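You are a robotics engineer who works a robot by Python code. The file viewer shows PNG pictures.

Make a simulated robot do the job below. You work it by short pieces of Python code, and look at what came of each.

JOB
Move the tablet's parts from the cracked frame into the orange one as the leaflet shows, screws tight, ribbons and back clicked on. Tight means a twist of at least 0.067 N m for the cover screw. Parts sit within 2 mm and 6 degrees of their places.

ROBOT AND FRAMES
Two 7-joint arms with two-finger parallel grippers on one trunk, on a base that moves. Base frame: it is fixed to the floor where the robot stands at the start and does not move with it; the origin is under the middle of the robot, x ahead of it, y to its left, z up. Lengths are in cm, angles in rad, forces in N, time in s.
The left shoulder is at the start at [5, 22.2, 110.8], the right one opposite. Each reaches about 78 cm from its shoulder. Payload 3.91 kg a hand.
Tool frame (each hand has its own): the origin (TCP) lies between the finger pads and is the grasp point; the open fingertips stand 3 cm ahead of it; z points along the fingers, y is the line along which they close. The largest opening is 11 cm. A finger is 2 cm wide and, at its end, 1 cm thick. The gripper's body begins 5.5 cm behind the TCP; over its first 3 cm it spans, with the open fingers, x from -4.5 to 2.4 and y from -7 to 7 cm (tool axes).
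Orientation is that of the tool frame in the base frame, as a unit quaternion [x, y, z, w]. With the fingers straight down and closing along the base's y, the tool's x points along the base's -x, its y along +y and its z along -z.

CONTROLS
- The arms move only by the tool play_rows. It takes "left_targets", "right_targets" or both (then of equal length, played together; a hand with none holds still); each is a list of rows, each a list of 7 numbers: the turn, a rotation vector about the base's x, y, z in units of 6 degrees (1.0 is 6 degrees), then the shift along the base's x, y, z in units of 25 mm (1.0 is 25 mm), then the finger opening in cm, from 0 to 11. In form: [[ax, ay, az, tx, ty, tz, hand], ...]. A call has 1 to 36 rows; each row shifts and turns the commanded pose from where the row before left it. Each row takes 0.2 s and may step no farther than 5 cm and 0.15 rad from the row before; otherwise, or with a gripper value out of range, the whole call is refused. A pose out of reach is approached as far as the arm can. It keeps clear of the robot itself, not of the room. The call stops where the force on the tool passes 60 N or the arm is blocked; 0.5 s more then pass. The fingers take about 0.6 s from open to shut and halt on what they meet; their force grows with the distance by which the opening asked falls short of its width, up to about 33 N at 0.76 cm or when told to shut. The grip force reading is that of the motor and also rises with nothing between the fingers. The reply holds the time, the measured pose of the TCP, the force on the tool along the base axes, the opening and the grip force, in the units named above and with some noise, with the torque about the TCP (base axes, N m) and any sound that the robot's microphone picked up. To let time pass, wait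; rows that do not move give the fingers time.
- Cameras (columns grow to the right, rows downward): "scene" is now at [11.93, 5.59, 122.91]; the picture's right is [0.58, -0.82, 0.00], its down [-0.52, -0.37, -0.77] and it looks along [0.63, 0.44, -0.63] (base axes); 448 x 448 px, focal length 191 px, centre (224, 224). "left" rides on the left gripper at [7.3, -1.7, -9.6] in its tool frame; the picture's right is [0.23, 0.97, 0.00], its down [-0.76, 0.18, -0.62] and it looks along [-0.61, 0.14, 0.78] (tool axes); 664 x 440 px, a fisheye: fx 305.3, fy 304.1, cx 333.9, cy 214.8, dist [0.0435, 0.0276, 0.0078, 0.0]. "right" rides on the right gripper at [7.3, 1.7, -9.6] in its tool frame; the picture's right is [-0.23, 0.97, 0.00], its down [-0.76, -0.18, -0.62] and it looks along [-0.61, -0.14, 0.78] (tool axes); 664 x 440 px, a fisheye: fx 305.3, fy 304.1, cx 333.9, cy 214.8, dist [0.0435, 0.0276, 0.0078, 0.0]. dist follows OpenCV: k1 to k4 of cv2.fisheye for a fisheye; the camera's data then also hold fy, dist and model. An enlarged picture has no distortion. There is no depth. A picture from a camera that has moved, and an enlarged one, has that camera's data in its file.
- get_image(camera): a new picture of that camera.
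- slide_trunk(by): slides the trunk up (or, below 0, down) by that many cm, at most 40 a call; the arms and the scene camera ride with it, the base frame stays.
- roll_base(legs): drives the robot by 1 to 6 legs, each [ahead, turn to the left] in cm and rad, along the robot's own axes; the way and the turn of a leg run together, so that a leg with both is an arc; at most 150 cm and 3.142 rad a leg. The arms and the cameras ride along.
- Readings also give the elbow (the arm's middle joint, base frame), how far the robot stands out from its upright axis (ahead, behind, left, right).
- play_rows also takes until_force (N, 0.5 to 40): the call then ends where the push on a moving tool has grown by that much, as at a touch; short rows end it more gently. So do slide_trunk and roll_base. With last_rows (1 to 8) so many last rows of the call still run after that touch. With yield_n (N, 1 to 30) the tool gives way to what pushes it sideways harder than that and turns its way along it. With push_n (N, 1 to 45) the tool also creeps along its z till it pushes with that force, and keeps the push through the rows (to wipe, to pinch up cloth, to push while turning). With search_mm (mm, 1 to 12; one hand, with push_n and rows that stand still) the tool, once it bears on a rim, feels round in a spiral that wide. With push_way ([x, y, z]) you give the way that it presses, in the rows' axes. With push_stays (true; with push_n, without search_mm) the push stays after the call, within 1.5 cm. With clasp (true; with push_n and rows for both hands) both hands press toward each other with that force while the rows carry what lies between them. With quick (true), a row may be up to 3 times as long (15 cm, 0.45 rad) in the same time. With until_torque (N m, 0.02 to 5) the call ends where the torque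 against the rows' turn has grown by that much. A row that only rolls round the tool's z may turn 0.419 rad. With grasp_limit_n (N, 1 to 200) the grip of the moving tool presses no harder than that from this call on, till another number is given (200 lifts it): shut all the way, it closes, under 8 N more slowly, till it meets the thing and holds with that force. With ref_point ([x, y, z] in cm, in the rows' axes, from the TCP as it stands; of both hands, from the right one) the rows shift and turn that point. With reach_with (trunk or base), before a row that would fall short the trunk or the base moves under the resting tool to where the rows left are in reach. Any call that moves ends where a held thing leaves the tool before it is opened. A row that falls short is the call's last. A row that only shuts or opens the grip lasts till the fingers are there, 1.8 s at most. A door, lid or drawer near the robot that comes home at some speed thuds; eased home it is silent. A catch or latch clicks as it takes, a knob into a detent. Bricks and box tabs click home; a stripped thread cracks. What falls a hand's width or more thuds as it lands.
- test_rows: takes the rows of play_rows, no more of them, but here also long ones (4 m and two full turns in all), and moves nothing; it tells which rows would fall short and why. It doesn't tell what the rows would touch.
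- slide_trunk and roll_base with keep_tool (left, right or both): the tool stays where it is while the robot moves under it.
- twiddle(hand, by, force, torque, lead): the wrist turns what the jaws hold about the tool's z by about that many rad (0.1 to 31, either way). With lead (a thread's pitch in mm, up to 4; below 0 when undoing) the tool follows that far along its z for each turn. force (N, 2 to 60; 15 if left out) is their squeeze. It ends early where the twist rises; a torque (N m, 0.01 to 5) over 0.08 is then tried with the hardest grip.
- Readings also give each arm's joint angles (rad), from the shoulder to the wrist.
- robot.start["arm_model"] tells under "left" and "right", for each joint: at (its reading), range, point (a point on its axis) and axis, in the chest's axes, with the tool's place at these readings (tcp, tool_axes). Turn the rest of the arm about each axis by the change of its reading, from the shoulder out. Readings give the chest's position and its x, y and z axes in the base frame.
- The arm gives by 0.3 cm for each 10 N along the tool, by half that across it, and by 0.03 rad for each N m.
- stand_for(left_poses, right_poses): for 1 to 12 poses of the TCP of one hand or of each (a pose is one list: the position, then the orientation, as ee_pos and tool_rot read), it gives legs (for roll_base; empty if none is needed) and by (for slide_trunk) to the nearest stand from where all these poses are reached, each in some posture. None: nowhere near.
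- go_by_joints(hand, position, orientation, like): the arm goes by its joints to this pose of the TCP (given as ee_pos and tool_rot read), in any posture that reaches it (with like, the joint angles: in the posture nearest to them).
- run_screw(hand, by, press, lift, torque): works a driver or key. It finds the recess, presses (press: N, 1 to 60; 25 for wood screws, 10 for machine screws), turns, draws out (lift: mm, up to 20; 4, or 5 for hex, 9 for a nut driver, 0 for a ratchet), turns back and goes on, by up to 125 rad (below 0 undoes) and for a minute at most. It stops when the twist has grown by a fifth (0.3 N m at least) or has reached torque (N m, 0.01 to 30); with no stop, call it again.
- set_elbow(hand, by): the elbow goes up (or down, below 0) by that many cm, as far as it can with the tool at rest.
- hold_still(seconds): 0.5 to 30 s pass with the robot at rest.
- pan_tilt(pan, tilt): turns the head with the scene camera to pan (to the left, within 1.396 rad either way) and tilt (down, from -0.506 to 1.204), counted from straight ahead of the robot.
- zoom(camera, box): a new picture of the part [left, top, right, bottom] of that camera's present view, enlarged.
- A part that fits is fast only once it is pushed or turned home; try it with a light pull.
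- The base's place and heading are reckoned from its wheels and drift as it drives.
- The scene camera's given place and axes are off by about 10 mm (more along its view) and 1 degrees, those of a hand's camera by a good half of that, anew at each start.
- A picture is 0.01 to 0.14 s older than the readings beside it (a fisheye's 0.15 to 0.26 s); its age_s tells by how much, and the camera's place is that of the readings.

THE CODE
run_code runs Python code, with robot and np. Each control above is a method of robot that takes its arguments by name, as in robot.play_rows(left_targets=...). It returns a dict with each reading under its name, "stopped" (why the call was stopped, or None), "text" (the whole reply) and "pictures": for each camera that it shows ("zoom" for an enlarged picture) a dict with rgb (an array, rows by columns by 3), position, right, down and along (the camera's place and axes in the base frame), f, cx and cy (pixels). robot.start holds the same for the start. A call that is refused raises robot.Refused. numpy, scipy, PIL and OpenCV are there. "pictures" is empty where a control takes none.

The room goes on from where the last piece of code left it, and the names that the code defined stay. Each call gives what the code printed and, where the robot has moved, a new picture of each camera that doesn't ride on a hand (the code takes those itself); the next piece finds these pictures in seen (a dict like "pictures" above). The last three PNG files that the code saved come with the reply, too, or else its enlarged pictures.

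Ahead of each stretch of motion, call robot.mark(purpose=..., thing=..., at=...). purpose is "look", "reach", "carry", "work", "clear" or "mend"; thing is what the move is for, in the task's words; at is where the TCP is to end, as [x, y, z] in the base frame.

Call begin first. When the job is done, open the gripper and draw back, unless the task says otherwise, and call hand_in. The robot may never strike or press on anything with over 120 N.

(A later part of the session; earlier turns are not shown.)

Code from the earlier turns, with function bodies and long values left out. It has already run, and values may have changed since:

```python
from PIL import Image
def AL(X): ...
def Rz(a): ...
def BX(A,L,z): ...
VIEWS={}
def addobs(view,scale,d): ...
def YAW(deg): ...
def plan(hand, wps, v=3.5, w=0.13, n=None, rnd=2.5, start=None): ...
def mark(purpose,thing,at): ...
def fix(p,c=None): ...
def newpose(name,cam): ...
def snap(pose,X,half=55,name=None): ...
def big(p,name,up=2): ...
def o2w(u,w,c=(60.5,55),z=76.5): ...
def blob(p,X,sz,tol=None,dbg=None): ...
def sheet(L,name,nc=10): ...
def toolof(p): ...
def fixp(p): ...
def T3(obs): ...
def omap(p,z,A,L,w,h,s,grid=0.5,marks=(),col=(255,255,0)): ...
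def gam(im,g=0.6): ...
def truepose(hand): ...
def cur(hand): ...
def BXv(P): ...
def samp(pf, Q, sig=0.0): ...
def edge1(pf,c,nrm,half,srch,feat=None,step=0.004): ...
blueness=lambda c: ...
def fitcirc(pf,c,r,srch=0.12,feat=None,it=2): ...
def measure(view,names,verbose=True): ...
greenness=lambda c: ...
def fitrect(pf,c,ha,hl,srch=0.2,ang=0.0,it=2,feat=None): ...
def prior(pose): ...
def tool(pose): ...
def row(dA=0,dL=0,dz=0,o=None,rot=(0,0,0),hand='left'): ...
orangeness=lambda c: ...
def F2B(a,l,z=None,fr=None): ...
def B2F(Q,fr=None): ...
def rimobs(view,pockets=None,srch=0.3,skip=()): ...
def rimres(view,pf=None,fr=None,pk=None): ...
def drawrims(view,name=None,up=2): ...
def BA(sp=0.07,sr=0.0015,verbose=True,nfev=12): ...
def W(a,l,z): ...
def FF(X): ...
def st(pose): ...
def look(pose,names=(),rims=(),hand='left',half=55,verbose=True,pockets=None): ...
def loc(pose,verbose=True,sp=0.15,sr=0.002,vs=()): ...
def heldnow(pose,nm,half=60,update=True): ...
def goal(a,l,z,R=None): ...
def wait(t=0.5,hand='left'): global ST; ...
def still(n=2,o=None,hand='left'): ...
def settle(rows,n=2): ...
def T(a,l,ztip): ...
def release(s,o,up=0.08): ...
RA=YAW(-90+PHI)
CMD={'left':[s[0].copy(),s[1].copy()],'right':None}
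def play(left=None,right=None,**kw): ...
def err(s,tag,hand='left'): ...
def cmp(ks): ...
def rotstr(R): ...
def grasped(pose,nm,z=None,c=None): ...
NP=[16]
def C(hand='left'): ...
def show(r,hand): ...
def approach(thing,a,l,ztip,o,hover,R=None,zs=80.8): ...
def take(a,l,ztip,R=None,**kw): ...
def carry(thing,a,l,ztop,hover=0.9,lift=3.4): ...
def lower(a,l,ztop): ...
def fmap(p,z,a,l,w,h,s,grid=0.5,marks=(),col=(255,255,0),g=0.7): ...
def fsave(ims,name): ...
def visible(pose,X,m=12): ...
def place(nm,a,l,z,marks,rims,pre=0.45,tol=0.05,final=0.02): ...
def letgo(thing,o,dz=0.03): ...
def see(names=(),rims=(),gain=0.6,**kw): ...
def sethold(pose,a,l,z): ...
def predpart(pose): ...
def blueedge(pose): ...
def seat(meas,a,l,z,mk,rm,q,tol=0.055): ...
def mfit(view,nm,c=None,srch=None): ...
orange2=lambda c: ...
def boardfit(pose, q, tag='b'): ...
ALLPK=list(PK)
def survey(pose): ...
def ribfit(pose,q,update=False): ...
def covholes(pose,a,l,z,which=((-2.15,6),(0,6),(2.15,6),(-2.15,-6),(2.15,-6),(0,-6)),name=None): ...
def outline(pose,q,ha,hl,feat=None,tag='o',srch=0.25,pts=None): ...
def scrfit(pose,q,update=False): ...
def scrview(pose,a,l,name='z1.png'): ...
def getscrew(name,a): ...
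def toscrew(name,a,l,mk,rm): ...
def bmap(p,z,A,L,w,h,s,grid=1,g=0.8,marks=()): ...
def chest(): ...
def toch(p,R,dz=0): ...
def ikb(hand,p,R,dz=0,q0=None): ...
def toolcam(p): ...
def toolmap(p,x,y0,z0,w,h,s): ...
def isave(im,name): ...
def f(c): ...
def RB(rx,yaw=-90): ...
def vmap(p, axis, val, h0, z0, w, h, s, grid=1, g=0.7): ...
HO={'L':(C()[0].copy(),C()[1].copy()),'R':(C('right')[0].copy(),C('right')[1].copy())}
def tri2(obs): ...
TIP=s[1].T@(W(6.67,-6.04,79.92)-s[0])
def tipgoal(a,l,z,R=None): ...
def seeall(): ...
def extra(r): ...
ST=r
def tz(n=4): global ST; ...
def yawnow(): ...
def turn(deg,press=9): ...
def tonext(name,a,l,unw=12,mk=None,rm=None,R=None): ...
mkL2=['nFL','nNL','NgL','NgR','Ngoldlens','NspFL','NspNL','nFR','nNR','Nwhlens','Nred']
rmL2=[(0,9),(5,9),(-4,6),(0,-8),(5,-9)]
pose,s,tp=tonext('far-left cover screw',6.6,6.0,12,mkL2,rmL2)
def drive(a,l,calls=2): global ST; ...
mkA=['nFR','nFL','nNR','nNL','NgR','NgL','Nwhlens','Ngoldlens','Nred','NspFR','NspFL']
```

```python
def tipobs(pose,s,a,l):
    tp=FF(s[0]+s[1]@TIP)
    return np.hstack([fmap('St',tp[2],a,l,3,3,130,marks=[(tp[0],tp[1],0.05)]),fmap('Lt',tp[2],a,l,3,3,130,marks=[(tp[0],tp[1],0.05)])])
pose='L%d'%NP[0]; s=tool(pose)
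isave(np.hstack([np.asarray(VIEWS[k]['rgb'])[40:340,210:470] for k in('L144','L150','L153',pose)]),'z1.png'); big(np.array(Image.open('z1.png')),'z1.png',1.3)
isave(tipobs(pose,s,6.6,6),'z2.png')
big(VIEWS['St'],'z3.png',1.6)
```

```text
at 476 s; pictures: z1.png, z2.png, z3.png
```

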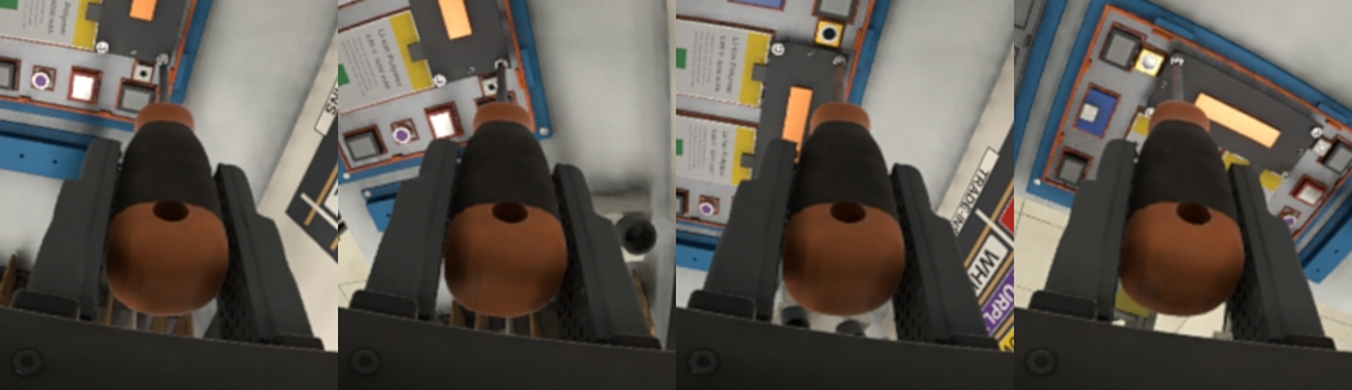

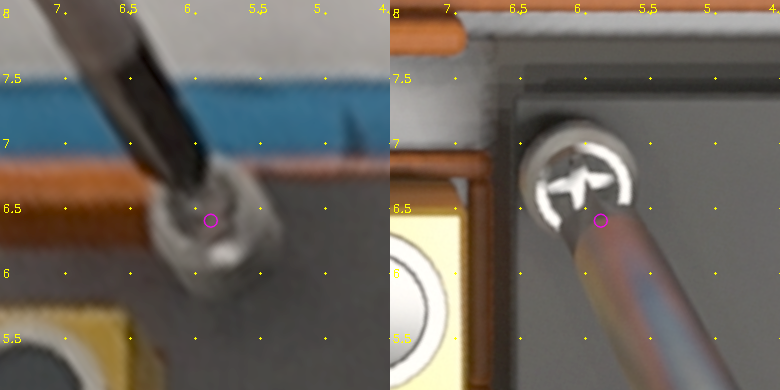

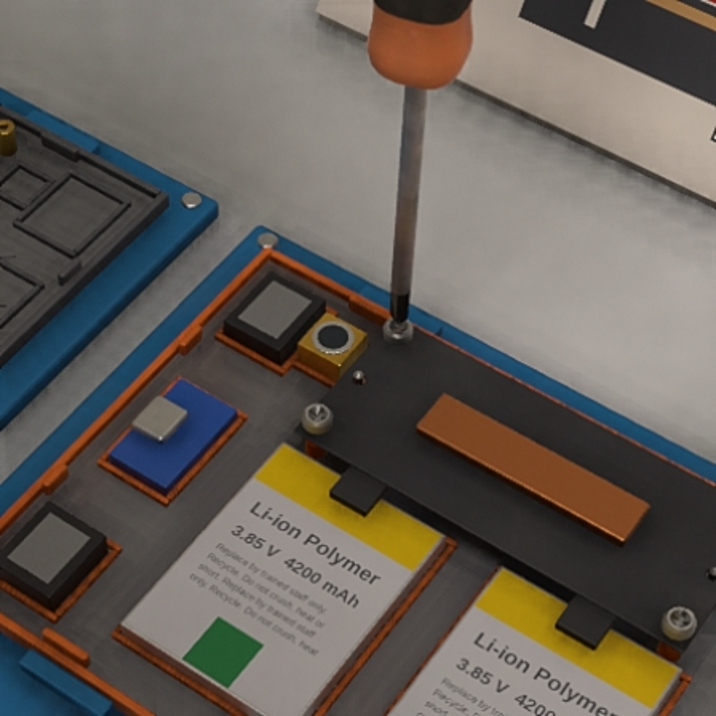

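```python
mark('work','far-left cover screw',s[0]+BX(0.18,0.1,0.15))
play(settle([row(dA=0.17,dL=0.11,dz=0.18)]))
pose,s=seeall(); tp=FF(s[0]+s[1]@TIP)
snap(pose,W(6.6,6,79.0),55,'Lt'); newpose('Sx','scene'); snap('Sx',W(6.6,6,79),37,'St'); isave(tipobs(pose,s,6.6,6),'z3.png')
if np.hypot(tp[0]-6.6,tp[1]-6)<0.14:
    r,tot=drive(6.6,6.0,calls=1)
```

```text
left t 477.0 tcp [ 6.75  6.25 97.05] F [0.25, -0.21, -0.79] T [0.03, -0.06, 0.0] open 3.14 grip 33.0 
  L155 marks 8 rim 53 tip [ 6.66  6.15 93.96] rot [   0.03    0.19 -167.27] vs cmd [-0.25 -0.15 -0.05] vs read [-0.17 -0.15 -0.06]
tip [ 6.614  6.089 79.049]
clock: 512.1 | left_ee_pos: [70.41, 34.02, 96.3] | left_tool_rot: [1.0, 0.026, -0.004, 0.005] | left_wrist_force: [-0.3, -0.5, 0.0] | left_torque: [-0.02, 0.02, -0.01] | left_opening: 3.14 | left_grasp_force: 32.7 | left_joint angles: [1.358, 0.874, -1.178, 1.855, 1.515, -1.829, -2.347] | chest position: [32.99, 3.39, 111.58] | turned: 6.056 | stopped: the twist has grown
total 6.056
  L156 marks 9 rim 42 tip [ 6.62  6.18 93.14] rot [ -0.48   0.5  171.46] vs cmd [-0.06 -0.16 -0.13] vs read [-0.02 -0.17 -0.14]
tip [ 6.462  5.994 78.227]
at 512 s; pictures: scene, z3.png, z1.png, z2.png
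```

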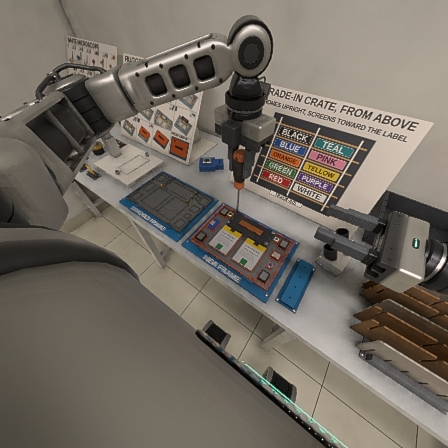

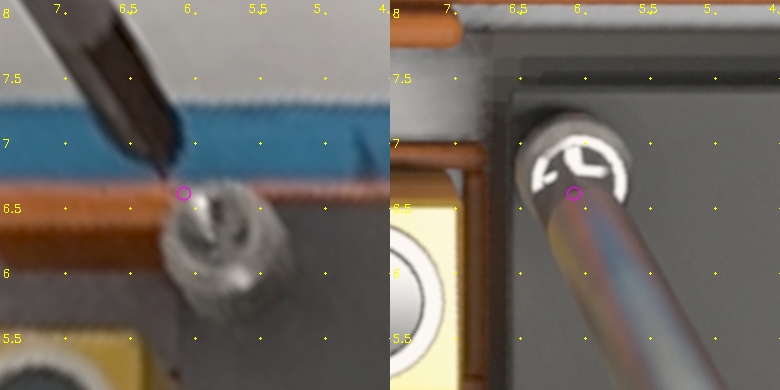

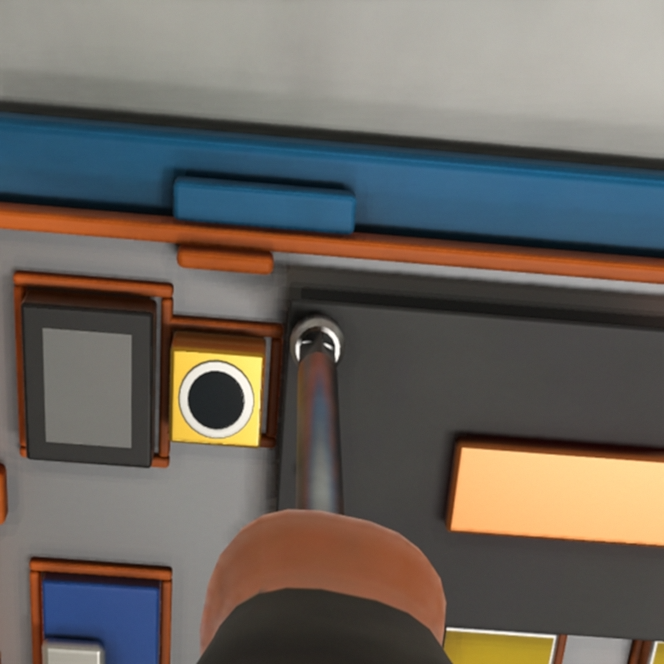

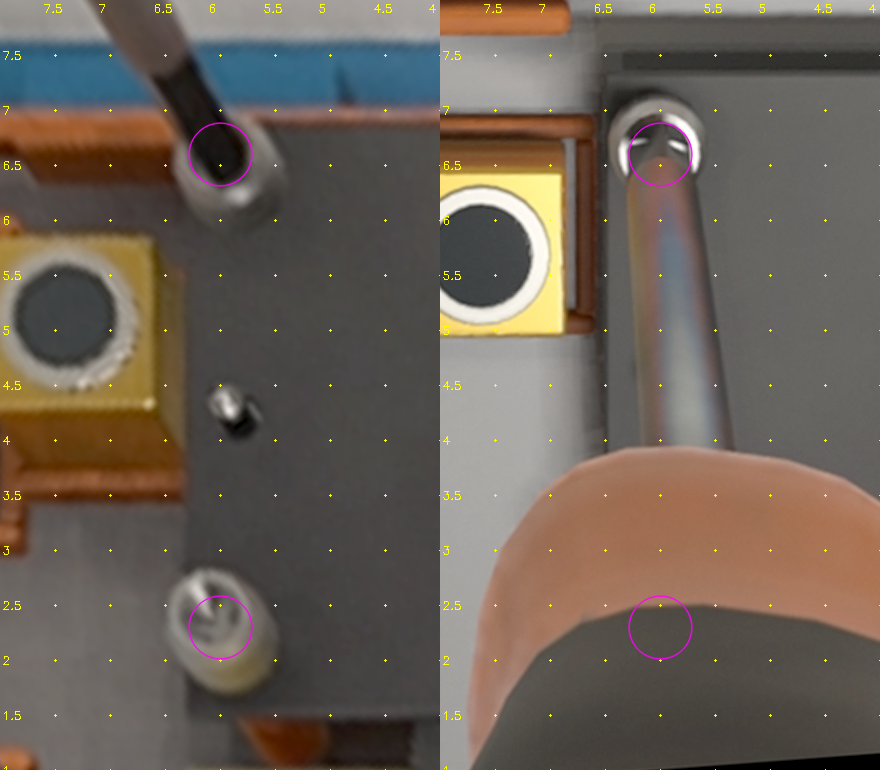

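```python
def check(first=7,goal=0.085,maxdeg=20):
    y0=yawnow()[2]; tot=first
    n=int(np.ceil(first/2.0))
    play([[0,0,0,0,0,0,0]]*3+[[0,0,-first/n/6,0,0,0,0]]*n+[[0,0,0,0,0,0,0]]*2,push_n=9,push_stays=True)
    m=tz(4); print(tot,m)
    while m[0]<goal and tot<maxdeg:
        d=float(np.clip((0.097-m[0])/max(m[0]/tot,0.0075),1.5,6)); turn(d); tot+=d; m=tz(4); print(round(tot,1),m)
    return tot,m[0]
mark('work','far-left cover screw',s[0])
unw,tq=check()
```

```text
left t 514.1 tcp [ 6.64  6.08 96.25] F [-0.48, -0.2, 7.92] T [0.04, 0.14, 0.11] open 3.14 grip 33.2 
7 (np.float64(0.08), [0.06, 0.1, 0.09, 0.07], [-0.7, 0.3, 7.86])
left t 516.9 tcp [ 6.63  6.06 96.25] F [-0.56, 0.15, 8.0] T [0.04, 0.13, 0.1] open 3.14 grip 33.0 
8.5 (np.float64(0.055), [0.08, 0.03, 0.05, 0.06], [-0.85, 0.54, 7.84])
left t 520.2 tcp [ 6.62  6.03 96.25] F [-0.56, 0.23, 7.4] T [0.05, 0.13, 0.11] open 3.14 grip 32.6 
14.1 (np.float64(0.085), [0.11, 0.09, 0.07, 0.07], [-0.75, 0.41, 8.12])
at 522 s; pictures: scene
```

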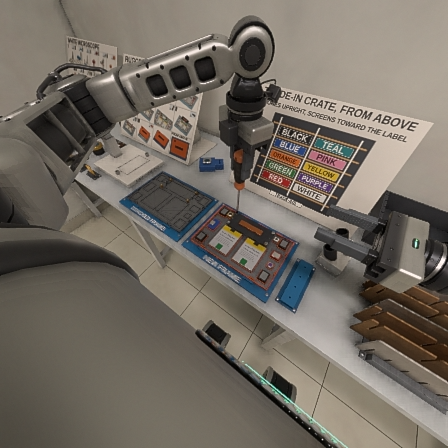

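```python
pose,s=seeall(); t2=s[1].T@(W(6.6,6.0,78.29)-s[0]); print(t2.round(3))
TIP=np.array([0.5*(TIP[0]+t2[0]),0.5*(TIP[1]+t2[1]),17.85]); print(TIP)
pose,s,tp=tonext('near-left cover screw',2.3,6.0,9,mkL2,rmL2)
```

```text
L157 marks 9 rim 25 tip [ 6.55  6.02 93.16] rot [  0.17   0.21 158.22] vs cmd [-0.03 -0.07 -0.13] vs read [-0.02  0.01 -0.14]
tip [ 6.46   6.007 78.246]
[ 0.118  0.023 17.869]
[ 0.052  0.046 17.85 ]
left t 526.5 tcp [ 2.33  6.16 97.29] F [-0.07, -0.17, -0.98] T [0.01, 0.01, 0.01] open 3.14 grip 33.0 
  L158 marks 9 rim 91 tip [ 2.34  6.15 94.23] rot [ -0.07  -0.31 -90.15] vs cmd [ 0.07  0.2  -0.47] vs read [ 0.03 -0.03 -0.1 ]
left t 527.1 tcp [ 2.34  6.15 97.31] F [-0.08, 0.16, -0.97] T [-0.01, -0.04, 0.0] open 3.14 grip 32.4 
  L159 marks 9 rim 94 tip [ 2.39  6.12 94.25] rot [ -0.04  -0.2  -90.22] vs cmd [ 0.12  0.17 -0.45] vs read [ 0.09 -0.06 -0.1 ]
tip [ 2.485  6.162 79.395]
left t 527.8 tcp [ 2.19  5.89 97.12] F [0.21, 0.52, -0.74] T [0.02, 0.03, 0.01] open 3.14 grip 32.2 
  L160 marks 9 rim 93 tip [ 2.3  5.9 94.1] rot [  0.03  -0.17 -89.73] vs cmd [ 0.04 -0.05 -0.1 ] vs read [ 0.06 -0.08 -0.06]
tip [ 2.388  5.963 79.249]
at 528 s; pictures: scene, z2.png
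```

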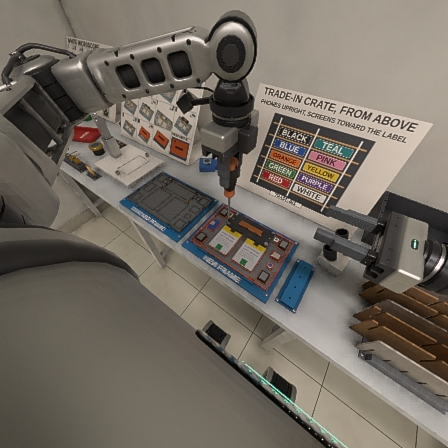

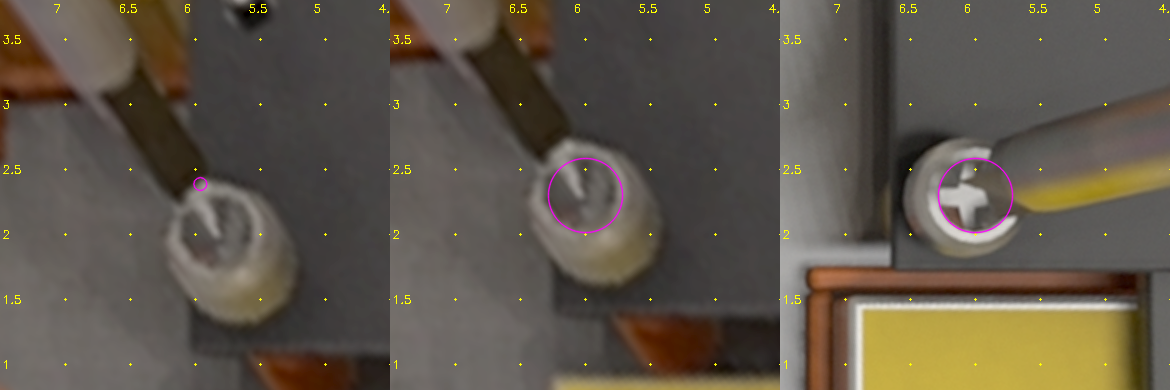

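```python
r,tot=drive(2.3,6.0,calls=2)
```

```text
clock: 584.5 | left_ee_pos: [66.15, 33.07, 96.82] | left_tool_rot: [1.0, 0.026, -0.001, 0.0] | left_wrist_force: [1.4, -0.7, -0.7] | left_torque: [0.0, 0.0, 0.01] | left_opening: 3.14 | left_grasp_force: 32.9 | left_joint angles: [1.333, 0.958, -1.141, 2.053, 1.56, -1.841, -2.234] | chest position: [33.09, 3.51, 111.82] | turned: 6.685
clock: 632.5 | left_ee_pos: [66.19, 33.06, 96.81] | left_tool_rot: [0.98, 0.201, -0.002, 0.0] | left_wrist_force: [0.1, 0.6, -0.7] | left_torque: [0.02, 0.01, 0.0] | left_opening: 3.14 | left_grasp_force: 32.9 | left_joint angles: [1.306, 0.956, -1.136, 2.054, 1.538, -1.834, -1.883] | chest position: [33.01, 3.37, 112.54] | turned: 15.935
total 22.62
  L161 marks 8 rim 78 tip [ 2.14  6.03 93.47] rot [  -0.14    0.28 -167.53] vs cmd [ 0.02 -0.05 -0.18] vs read [-0.06  0.   -0.27]
tip [ 2.132  5.959 78.625]
at 633 s; pictures: scene, z1.png, z2.png
```

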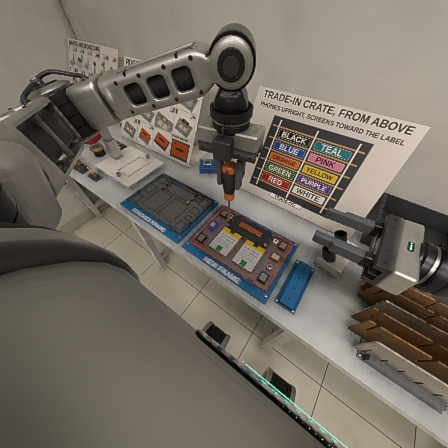

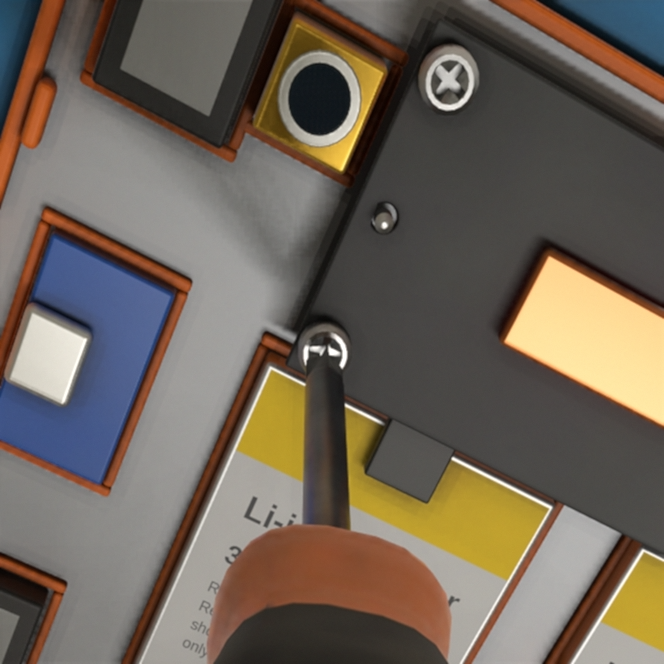

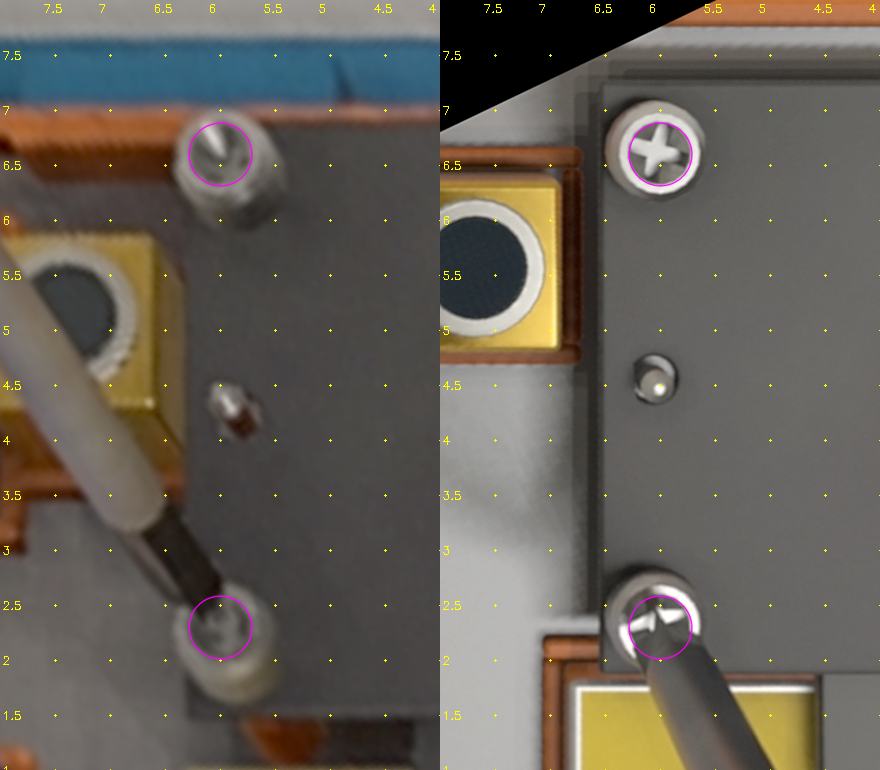

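```python
r,tot=drive(2.3,6.0,calls=1)
```

```text
clock: 638.3 | left_ee_pos: [66.25, 33.25, 96.18] | left_tool_rot: [-0.044, 0.999, -0.004, 0.009] | left_wrist_force: [0.4, 0.4, 1.7] | left_torque: [-0.02, -0.03, 0.01] | left_opening: 3.14 | left_grasp_force: 32.8 | left_joint angles: [1.311, 0.979, -1.155, 2.07, 1.529, -1.796, 0.937] | chest position: [33.03, 3.36, 112.23] | turned: 0.122 | stopped: the twist has grown
total 0.122
  L162 marks 7 rim 55 tip [ 2.24  6.04 93.17] rot [-0.34 -1.03 -5.92] vs cmd [-0.12 -0.18 -0.14] vs read [-0.19 -0.15 -0.09]
tip [ 2.459  5.997 78.317]
at 638 s; pictures: scene, z1.png, z2.png
```

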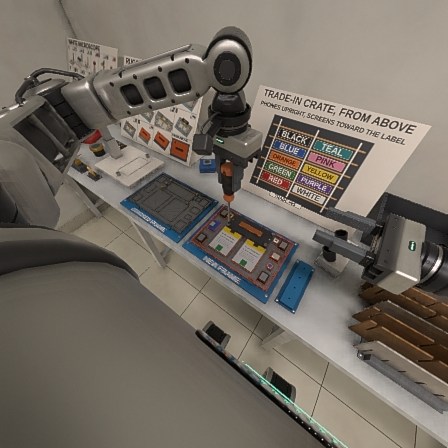

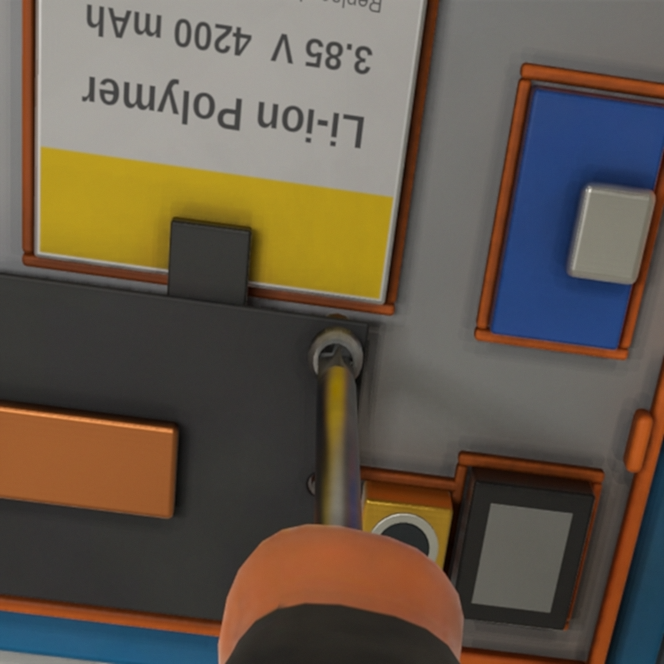

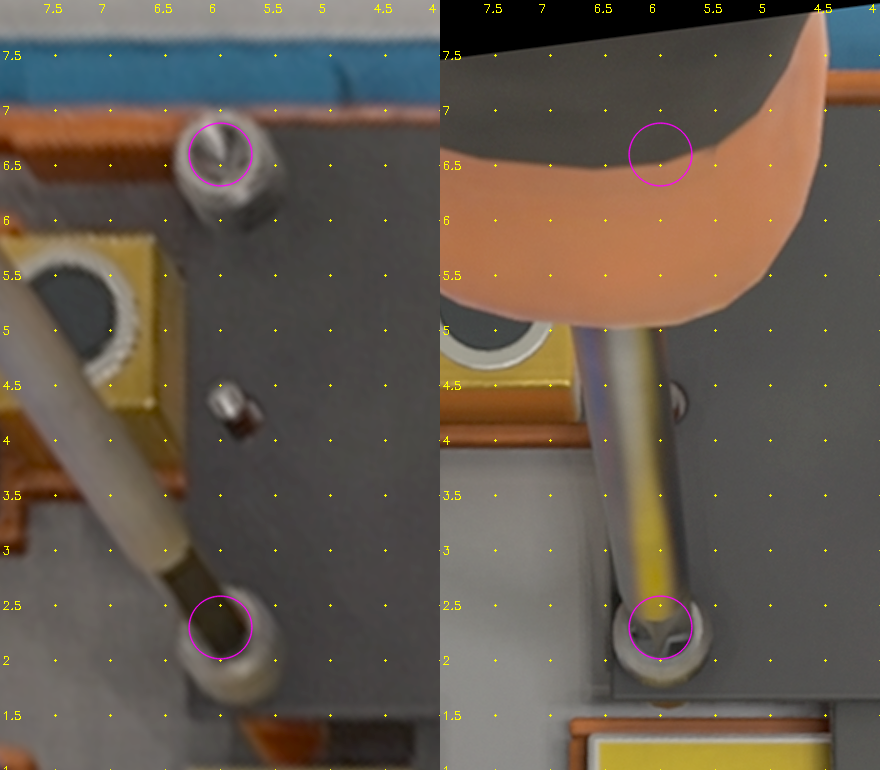

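```python
mark('work','near-left cover screw',s[0])
unw,tq=check(first=9)
pose,s=seeall(); t2=s[1].T@(W(2.3,6.0,78.29)-s[0]); print(t2.round(3))
```

```text
left t 640.6 tcp [ 2.23  6.04 96.24] F [-0.75, 0.07, 7.84] T [0.03, 0.14, 0.13] open 3.14 grip 32.4 
9 (np.float64(0.078), [0.07, 0.11, 0.07, 0.06], [-0.84, -0.31, 9.29])
left t 643.7 tcp [ 2.23  6.02 96.24] F [-0.34, 0.05, 8.4] T [0.01, 0.08, 0.08] open 3.14 grip 32.9 
11.2 (np.float64(0.078), [0.1, 0.08, 0.05, 0.08], [-0.73, -0.01, 9.2])
left t 646.7 tcp [ 2.2   5.99 96.24] F [-0.23, 0.32, 8.15] T [0.0, 0.11, 0.11] open 3.14 grip 32.6 
13.7 (np.float64(0.125), [0.15, 0.12, 0.11, 0.12], [-0.37, 0.19, 9.09])
  L163 marks 8 rim 68 tip [ 2.3   6.05 93.17] rot [ -0.6   -0.73 -19.01] vs cmd [-0.11 -0.11  0.  ] vs read [-0.05 -0.12  0.03]
tip [ 2.456  5.959 78.321]
[ 0.213  0.034 17.878]
at 649 s; pictures: scene, 1866_zoom.png, 1867_zoom.png, 1868_zoom.png
```

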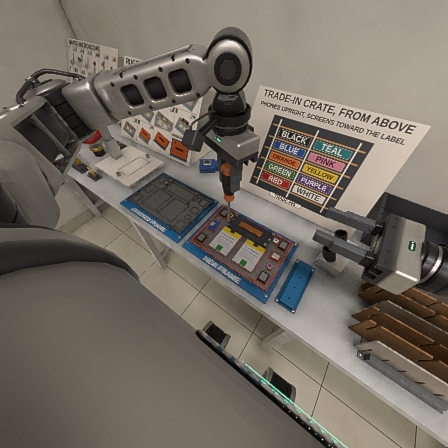

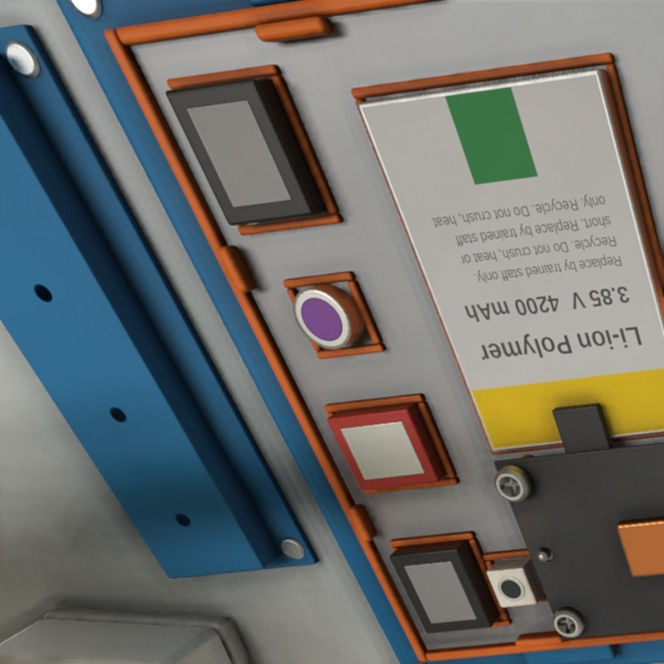

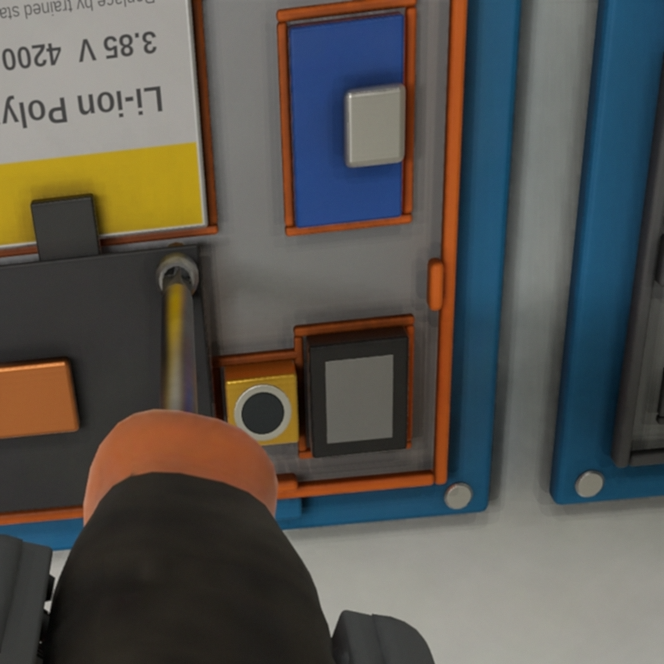

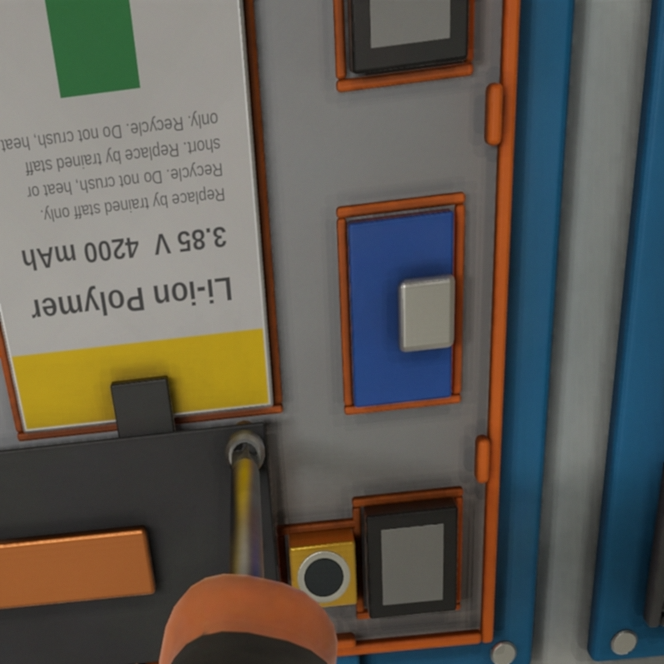

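```python
TIP=np.array([0.19,0.04,17.87])
pose,s,tp=tonext('near-right cover screw',2.3,-6.0,10,mkA,[(5,-9),(0,-9),(5,9),(0,8),(-4,-8)],R=YAW(-9))
```

```text
left t 651.6 tcp [ 2.52 -5.99 97.49] F [0.03, -0.21, -1.19] T [-0.02, 0.01, 0.0] open 3.14 grip 32.4 
  L164 marks 8 rim 121 tip [ 2.51 -6.09 94.36] rot [-0.11 -0.17 -9.37] vs cmd [ 0.02 -0.02 -0.36] vs read [-0.03 -0.11 -0.09]
left t 652.2 tcp [ 2.52 -5.99 97.48] F [0.02, 0.02, -0.69] T [-0.06, -0.05, 0.02] open 3.14 grip 32.7 
  L165 marks 8 rim 119 tip [ 2.46 -6.02 94.32] rot [-0.08 -0.14 -9.39] vs cmd [-0.03  0.06 -0.4 ] vs read [-0.08 -0.04 -0.12]
tip [ 2.315 -5.966 79.45 ]
left t 652.9 tcp [ 2.59 -6.   97.08] F [0.14, -0.07, -0.65] T [0.01, -0.01, 0.01] open 3.14 grip 32.5 
  L166 marks 8 rim 119 tip [ 2.53 -6.09 94.09] rot [-0.1  -0.11 -9.39] vs cmd [ 0.04 -0.02 -0.13] vs read [-0.11 -0.08 -0.  ]
tip [ 2.376 -6.049 79.217]
at 653 s; pictures: scene, z2.png
```

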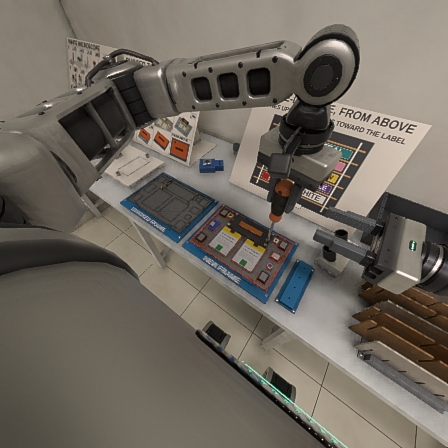

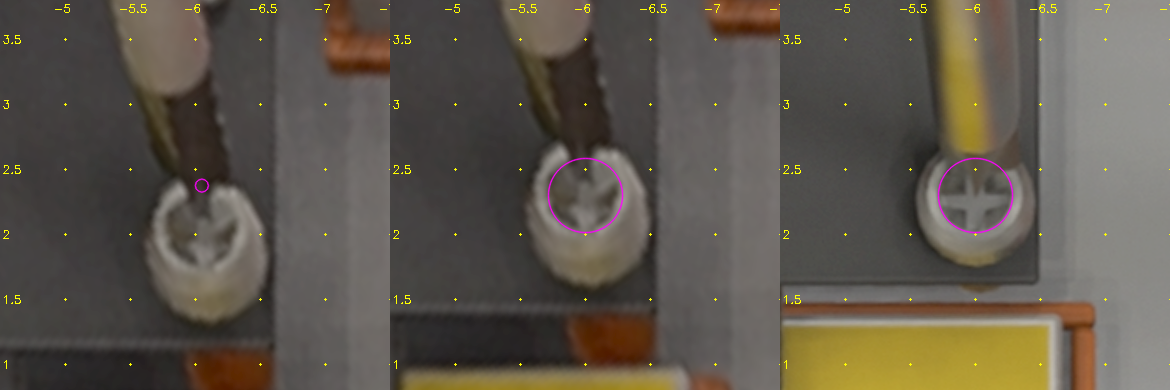

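```python
r,tot=drive(2.3,-6.0,calls=2)
```

```text
clock: 715.0 | left_ee_pos: [68.33, 21.36, 96.86] | left_tool_rot: [0.99, -0.14, -0.003, -0.002] | left_wrist_force: [-0.4, -0.1, -0.2] | left_torque: [-0.03, 0.03, 0.01] | left_opening: 3.14 | left_grasp_force: 32.9 | left_joint angles: [1.463, 0.599, -1.328, 1.972, 1.564, -1.778, -2.265] | chest position: [33.0, 3.44, 112.46] | turned: 5.114
clock: 764.0 | left_ee_pos: [68.49, 21.21, 96.3] | left_tool_rot: [0.999, 0.036, -0.008, 0.001] | left_wrist_force: [0.2, -0.5, -0.5] | left_torque: [0.01, -0.04, -0.02] | left_opening: 3.14 | left_grasp_force: 32.6 | left_joint angles: [1.408, 0.593, -1.299, 1.963, 1.531, -1.791, -1.929] | chest position: [33.12, 3.58, 112.62] | turned: 15.673 | stopped: the twist has grown
total 20.787
  L167 marks 8 rim 39 tip [ 2.3  -5.92 93.13] rot [ -0.1    1.02 172.94] vs cmd [-0.07 -0.13 -0.  ] vs read [-0.02 -0.04 -0.1 ]
tip [ 2.22  -6.006 78.262]
at 764 s; pictures: scene, z1.png, z2.png
```

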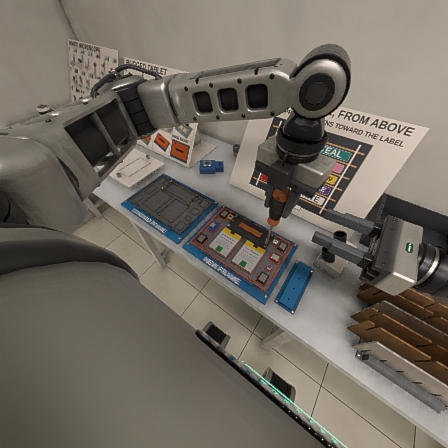

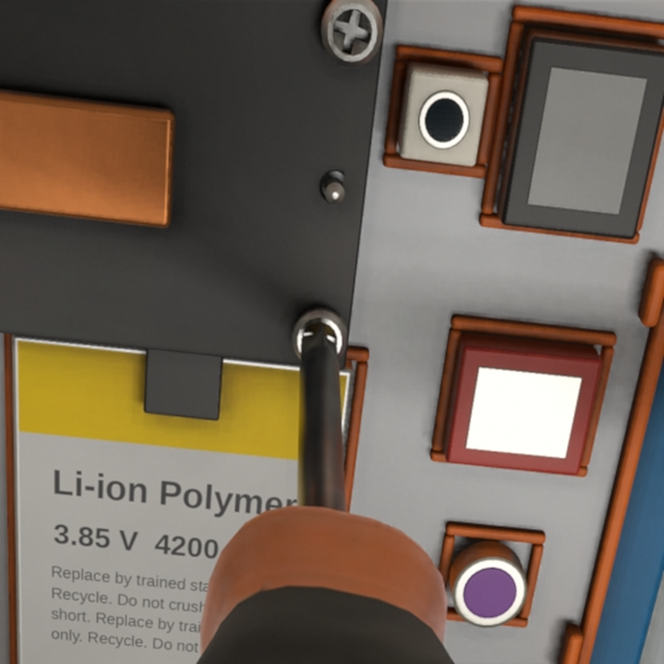

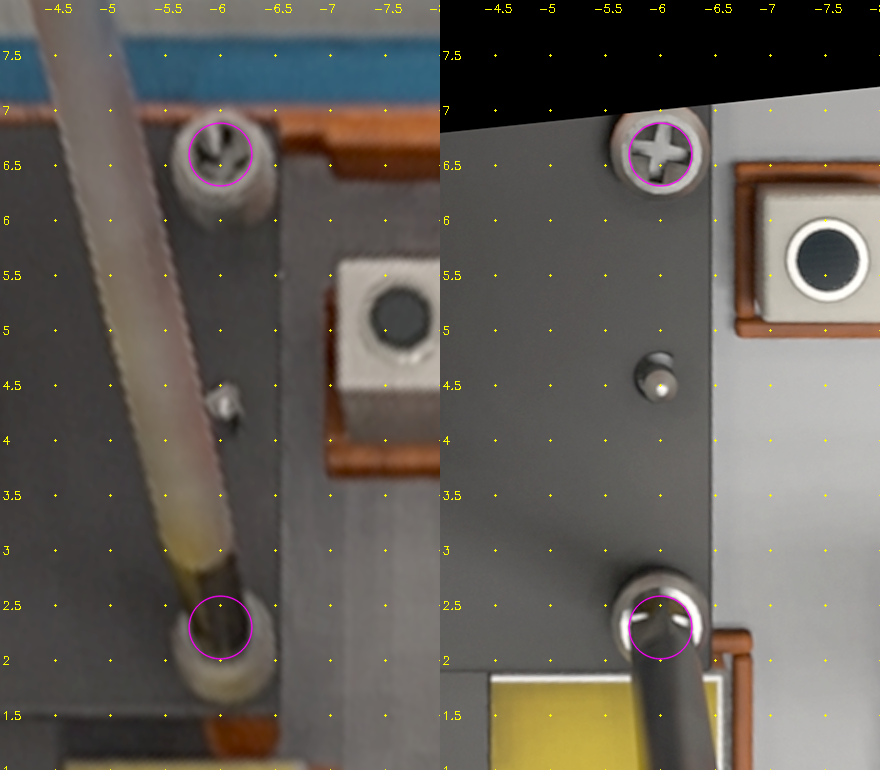

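```python
mark('work','near-right cover screw',s[0])
unw,tq=check(first=12)
pose,s=seeall(); t2=s[1].T@(W(2.3,-6.0,78.29)-s[0]); print(t2.round(3))
big(snap(pose,W(2.3,-6,79),55),'z1.png',1)
```

```text
left t 766.5 tcp [ 2.35 -6.1  96.3 ] F [-0.52, 0.48, 8.35] T [0.0, 0.05, 0.13] open 3.14 grip 32.9 
12 (np.float64(0.075), [0.04, 0.09, 0.08, 0.09], [-1.19, 0.44, 9.13])
left t 769.6 tcp [ 2.4  -6.09 96.3 ] F [-0.74, 0.21, 7.74] T [0.03, 0.16, 0.11] open 3.14 grip 32.6 
14.9 (np.float64(0.132), [0.12, 0.14, 0.15, 0.12], [-1.11, 0.07, 8.6])
  L168 marks 9 rim 53 tip [ 2.32 -5.95 93.14] rot [  0.28   0.96 158.65] vs cmd [-0.05 -0.1  -0.05] vs read [-0.05 -0.01 -0.1 ]
tip [ 2.231 -5.985 78.27 ]
[ 0.26   0.028 17.849]
at 772 s; pictures: scene, z1.png
```

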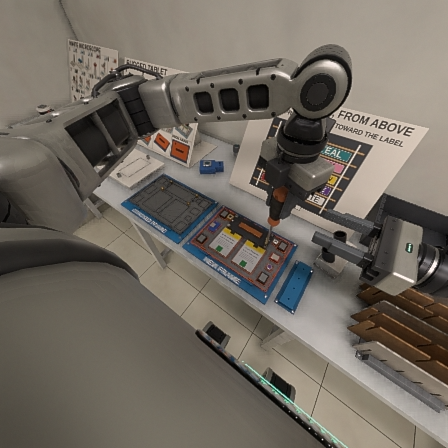

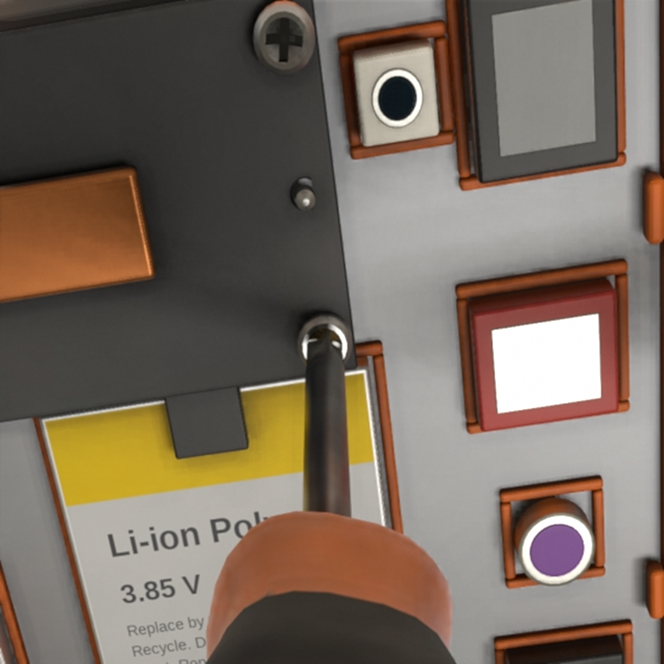

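```python
print(AL(cur('right')[0]),AL(HO['Rm'][0]),AL(HO['Lm'][0]))
c=C(); gT=BX(70.3,-0.6,101.75); RT=RB(-2.1,-89.9)
r0=[[0,0,11/12,0,0,0.06,0]]*2; R1=Rz(np.radians(11))@c[1]; p1=c[0]+[0,0,0.3]
rl=plan('left',[(p1+[0,0,1.5],None,None),(gT+BX(0,5.5,0),RT,None),(gT,RT,None)],start=(p1,R1,0),v=2.0,w=0.14,rnd=1.5)
print(len(rl),robot.test_rows(left_targets=r0+rl)['text'])
mark('carry','screwdriver',gT)
play(settle(r0+rl,3))
pose,s=see(['nFR','nNR','NgR','Nwhlens','Npur','Nred','NspFR','NspNR'],[(0,-9),(5,-9),(-4,-9)],pockets=ALLPK,contact=True)
print(AL(s[0]),AL(s[1][:,2]))
newpose('Sx','scene'); snap('Sx',BX(70,-0.9,96),50,'Sxd'); newpose('R9','right')
isave(np.hstack([vmap('Sxd','A',70.3,-0.9,94.5,8,24,36),vmap('R9','L',-0.8,70.3,94.5,8,24,36)]),'z1.png')
```

```text
[70.139 -2.938 96.313] [70.343 -3.023 96.152] [ 70.424  -0.428 101.763]
18 every row is in reach
left t 776.3 tcp [  1.28 -14.82 101.39] F [0.05, -0.33, -0.81] T [0.02, -0.01, 0.0] open 3.14 grip 33.0 
  L169 marks 5 rim 53 tip [  1.39 -14.94  98.32] rot [ -2.12  -0.08 -90.14] vs cmd [-0.03  0.06 -0.44] vs read [ 0.01 -0.08 -0.1 ]
[ 70.271  -0.54  101.314] [ 0.001 -0.037 -0.999]
at 776 s; pictures: scene, z1.png
```

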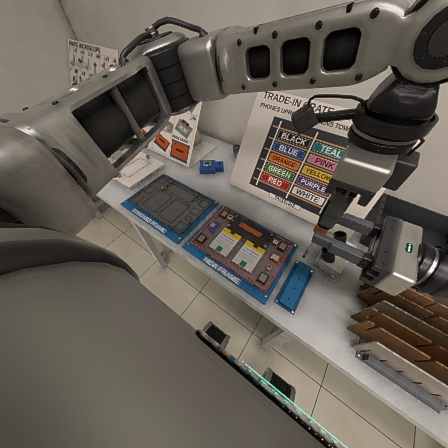

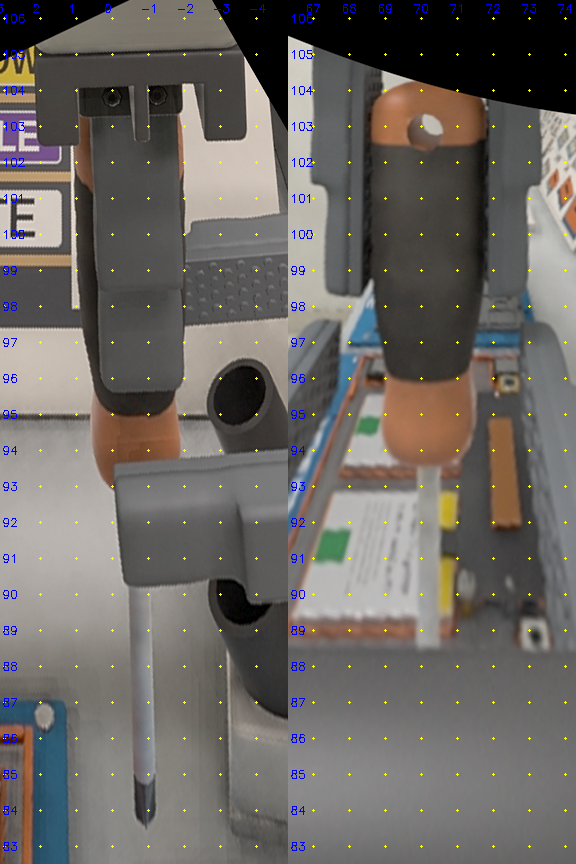

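```python
CMD['right']=list(cur('right')[:2]); CMD['left']=[s[0].copy(),s[1].copy()]
mark('reach','screwdriver',C('right')[0])
play(right=[row(o=0,hand='right')]+still(2,0,hand='right'))
print(ST['left_wrist_force'],ST['left_torque'])
if 2.3<ST['right_opening']<2.95 and ST['right_grasp_force']>25:
    mark('clear','screwdriver',C()[0]+BX(0,8,0))
    play([row(o=5.5)]+still(1,5.5))
newpose('R10','right'); newpose('Sx','scene'); snap('Sx',BX(70,-0.9,96),50,'Sxd')
isave(np.hstack([vmap('Sxd','A',70.3,-0.9,94.5,8,24,30),vmap('R10','L',-0.8,70.3,94.5,8,24,30)]),'z1.png')
ims=[np.hstack([bmap(v,z,93,-52,22,30,16,grid=2) for v in('R3','R4','R5')]) for z in(76.7,)]
isave(np.vstack(ims),'z2.png')
isave(np.hstack([bmap(v,77.7,93,-52,10,18,35,grid=1) for v in('R3','R4','R5')]),'z3.png')
```

```text
right t 777.3 tcp [  1.5  -17.15  96.14] F [0.53, 0.36, -0.24] T [0.0, -0.02, -0.01] open 2.56 grip 32.5 
[-1.6, -0.9, -0.7] [-0.01, 0.09, 0.02]
left t 778.1 tcp [  1.27 -14.8  101.38] F [-0.28, -0.19, -0.18] T [-0.01, 0.0, 0.01] open 5.54 grip 0.1
at 778 s; pictures: scene, z1.png, z2.png, z3.png
```

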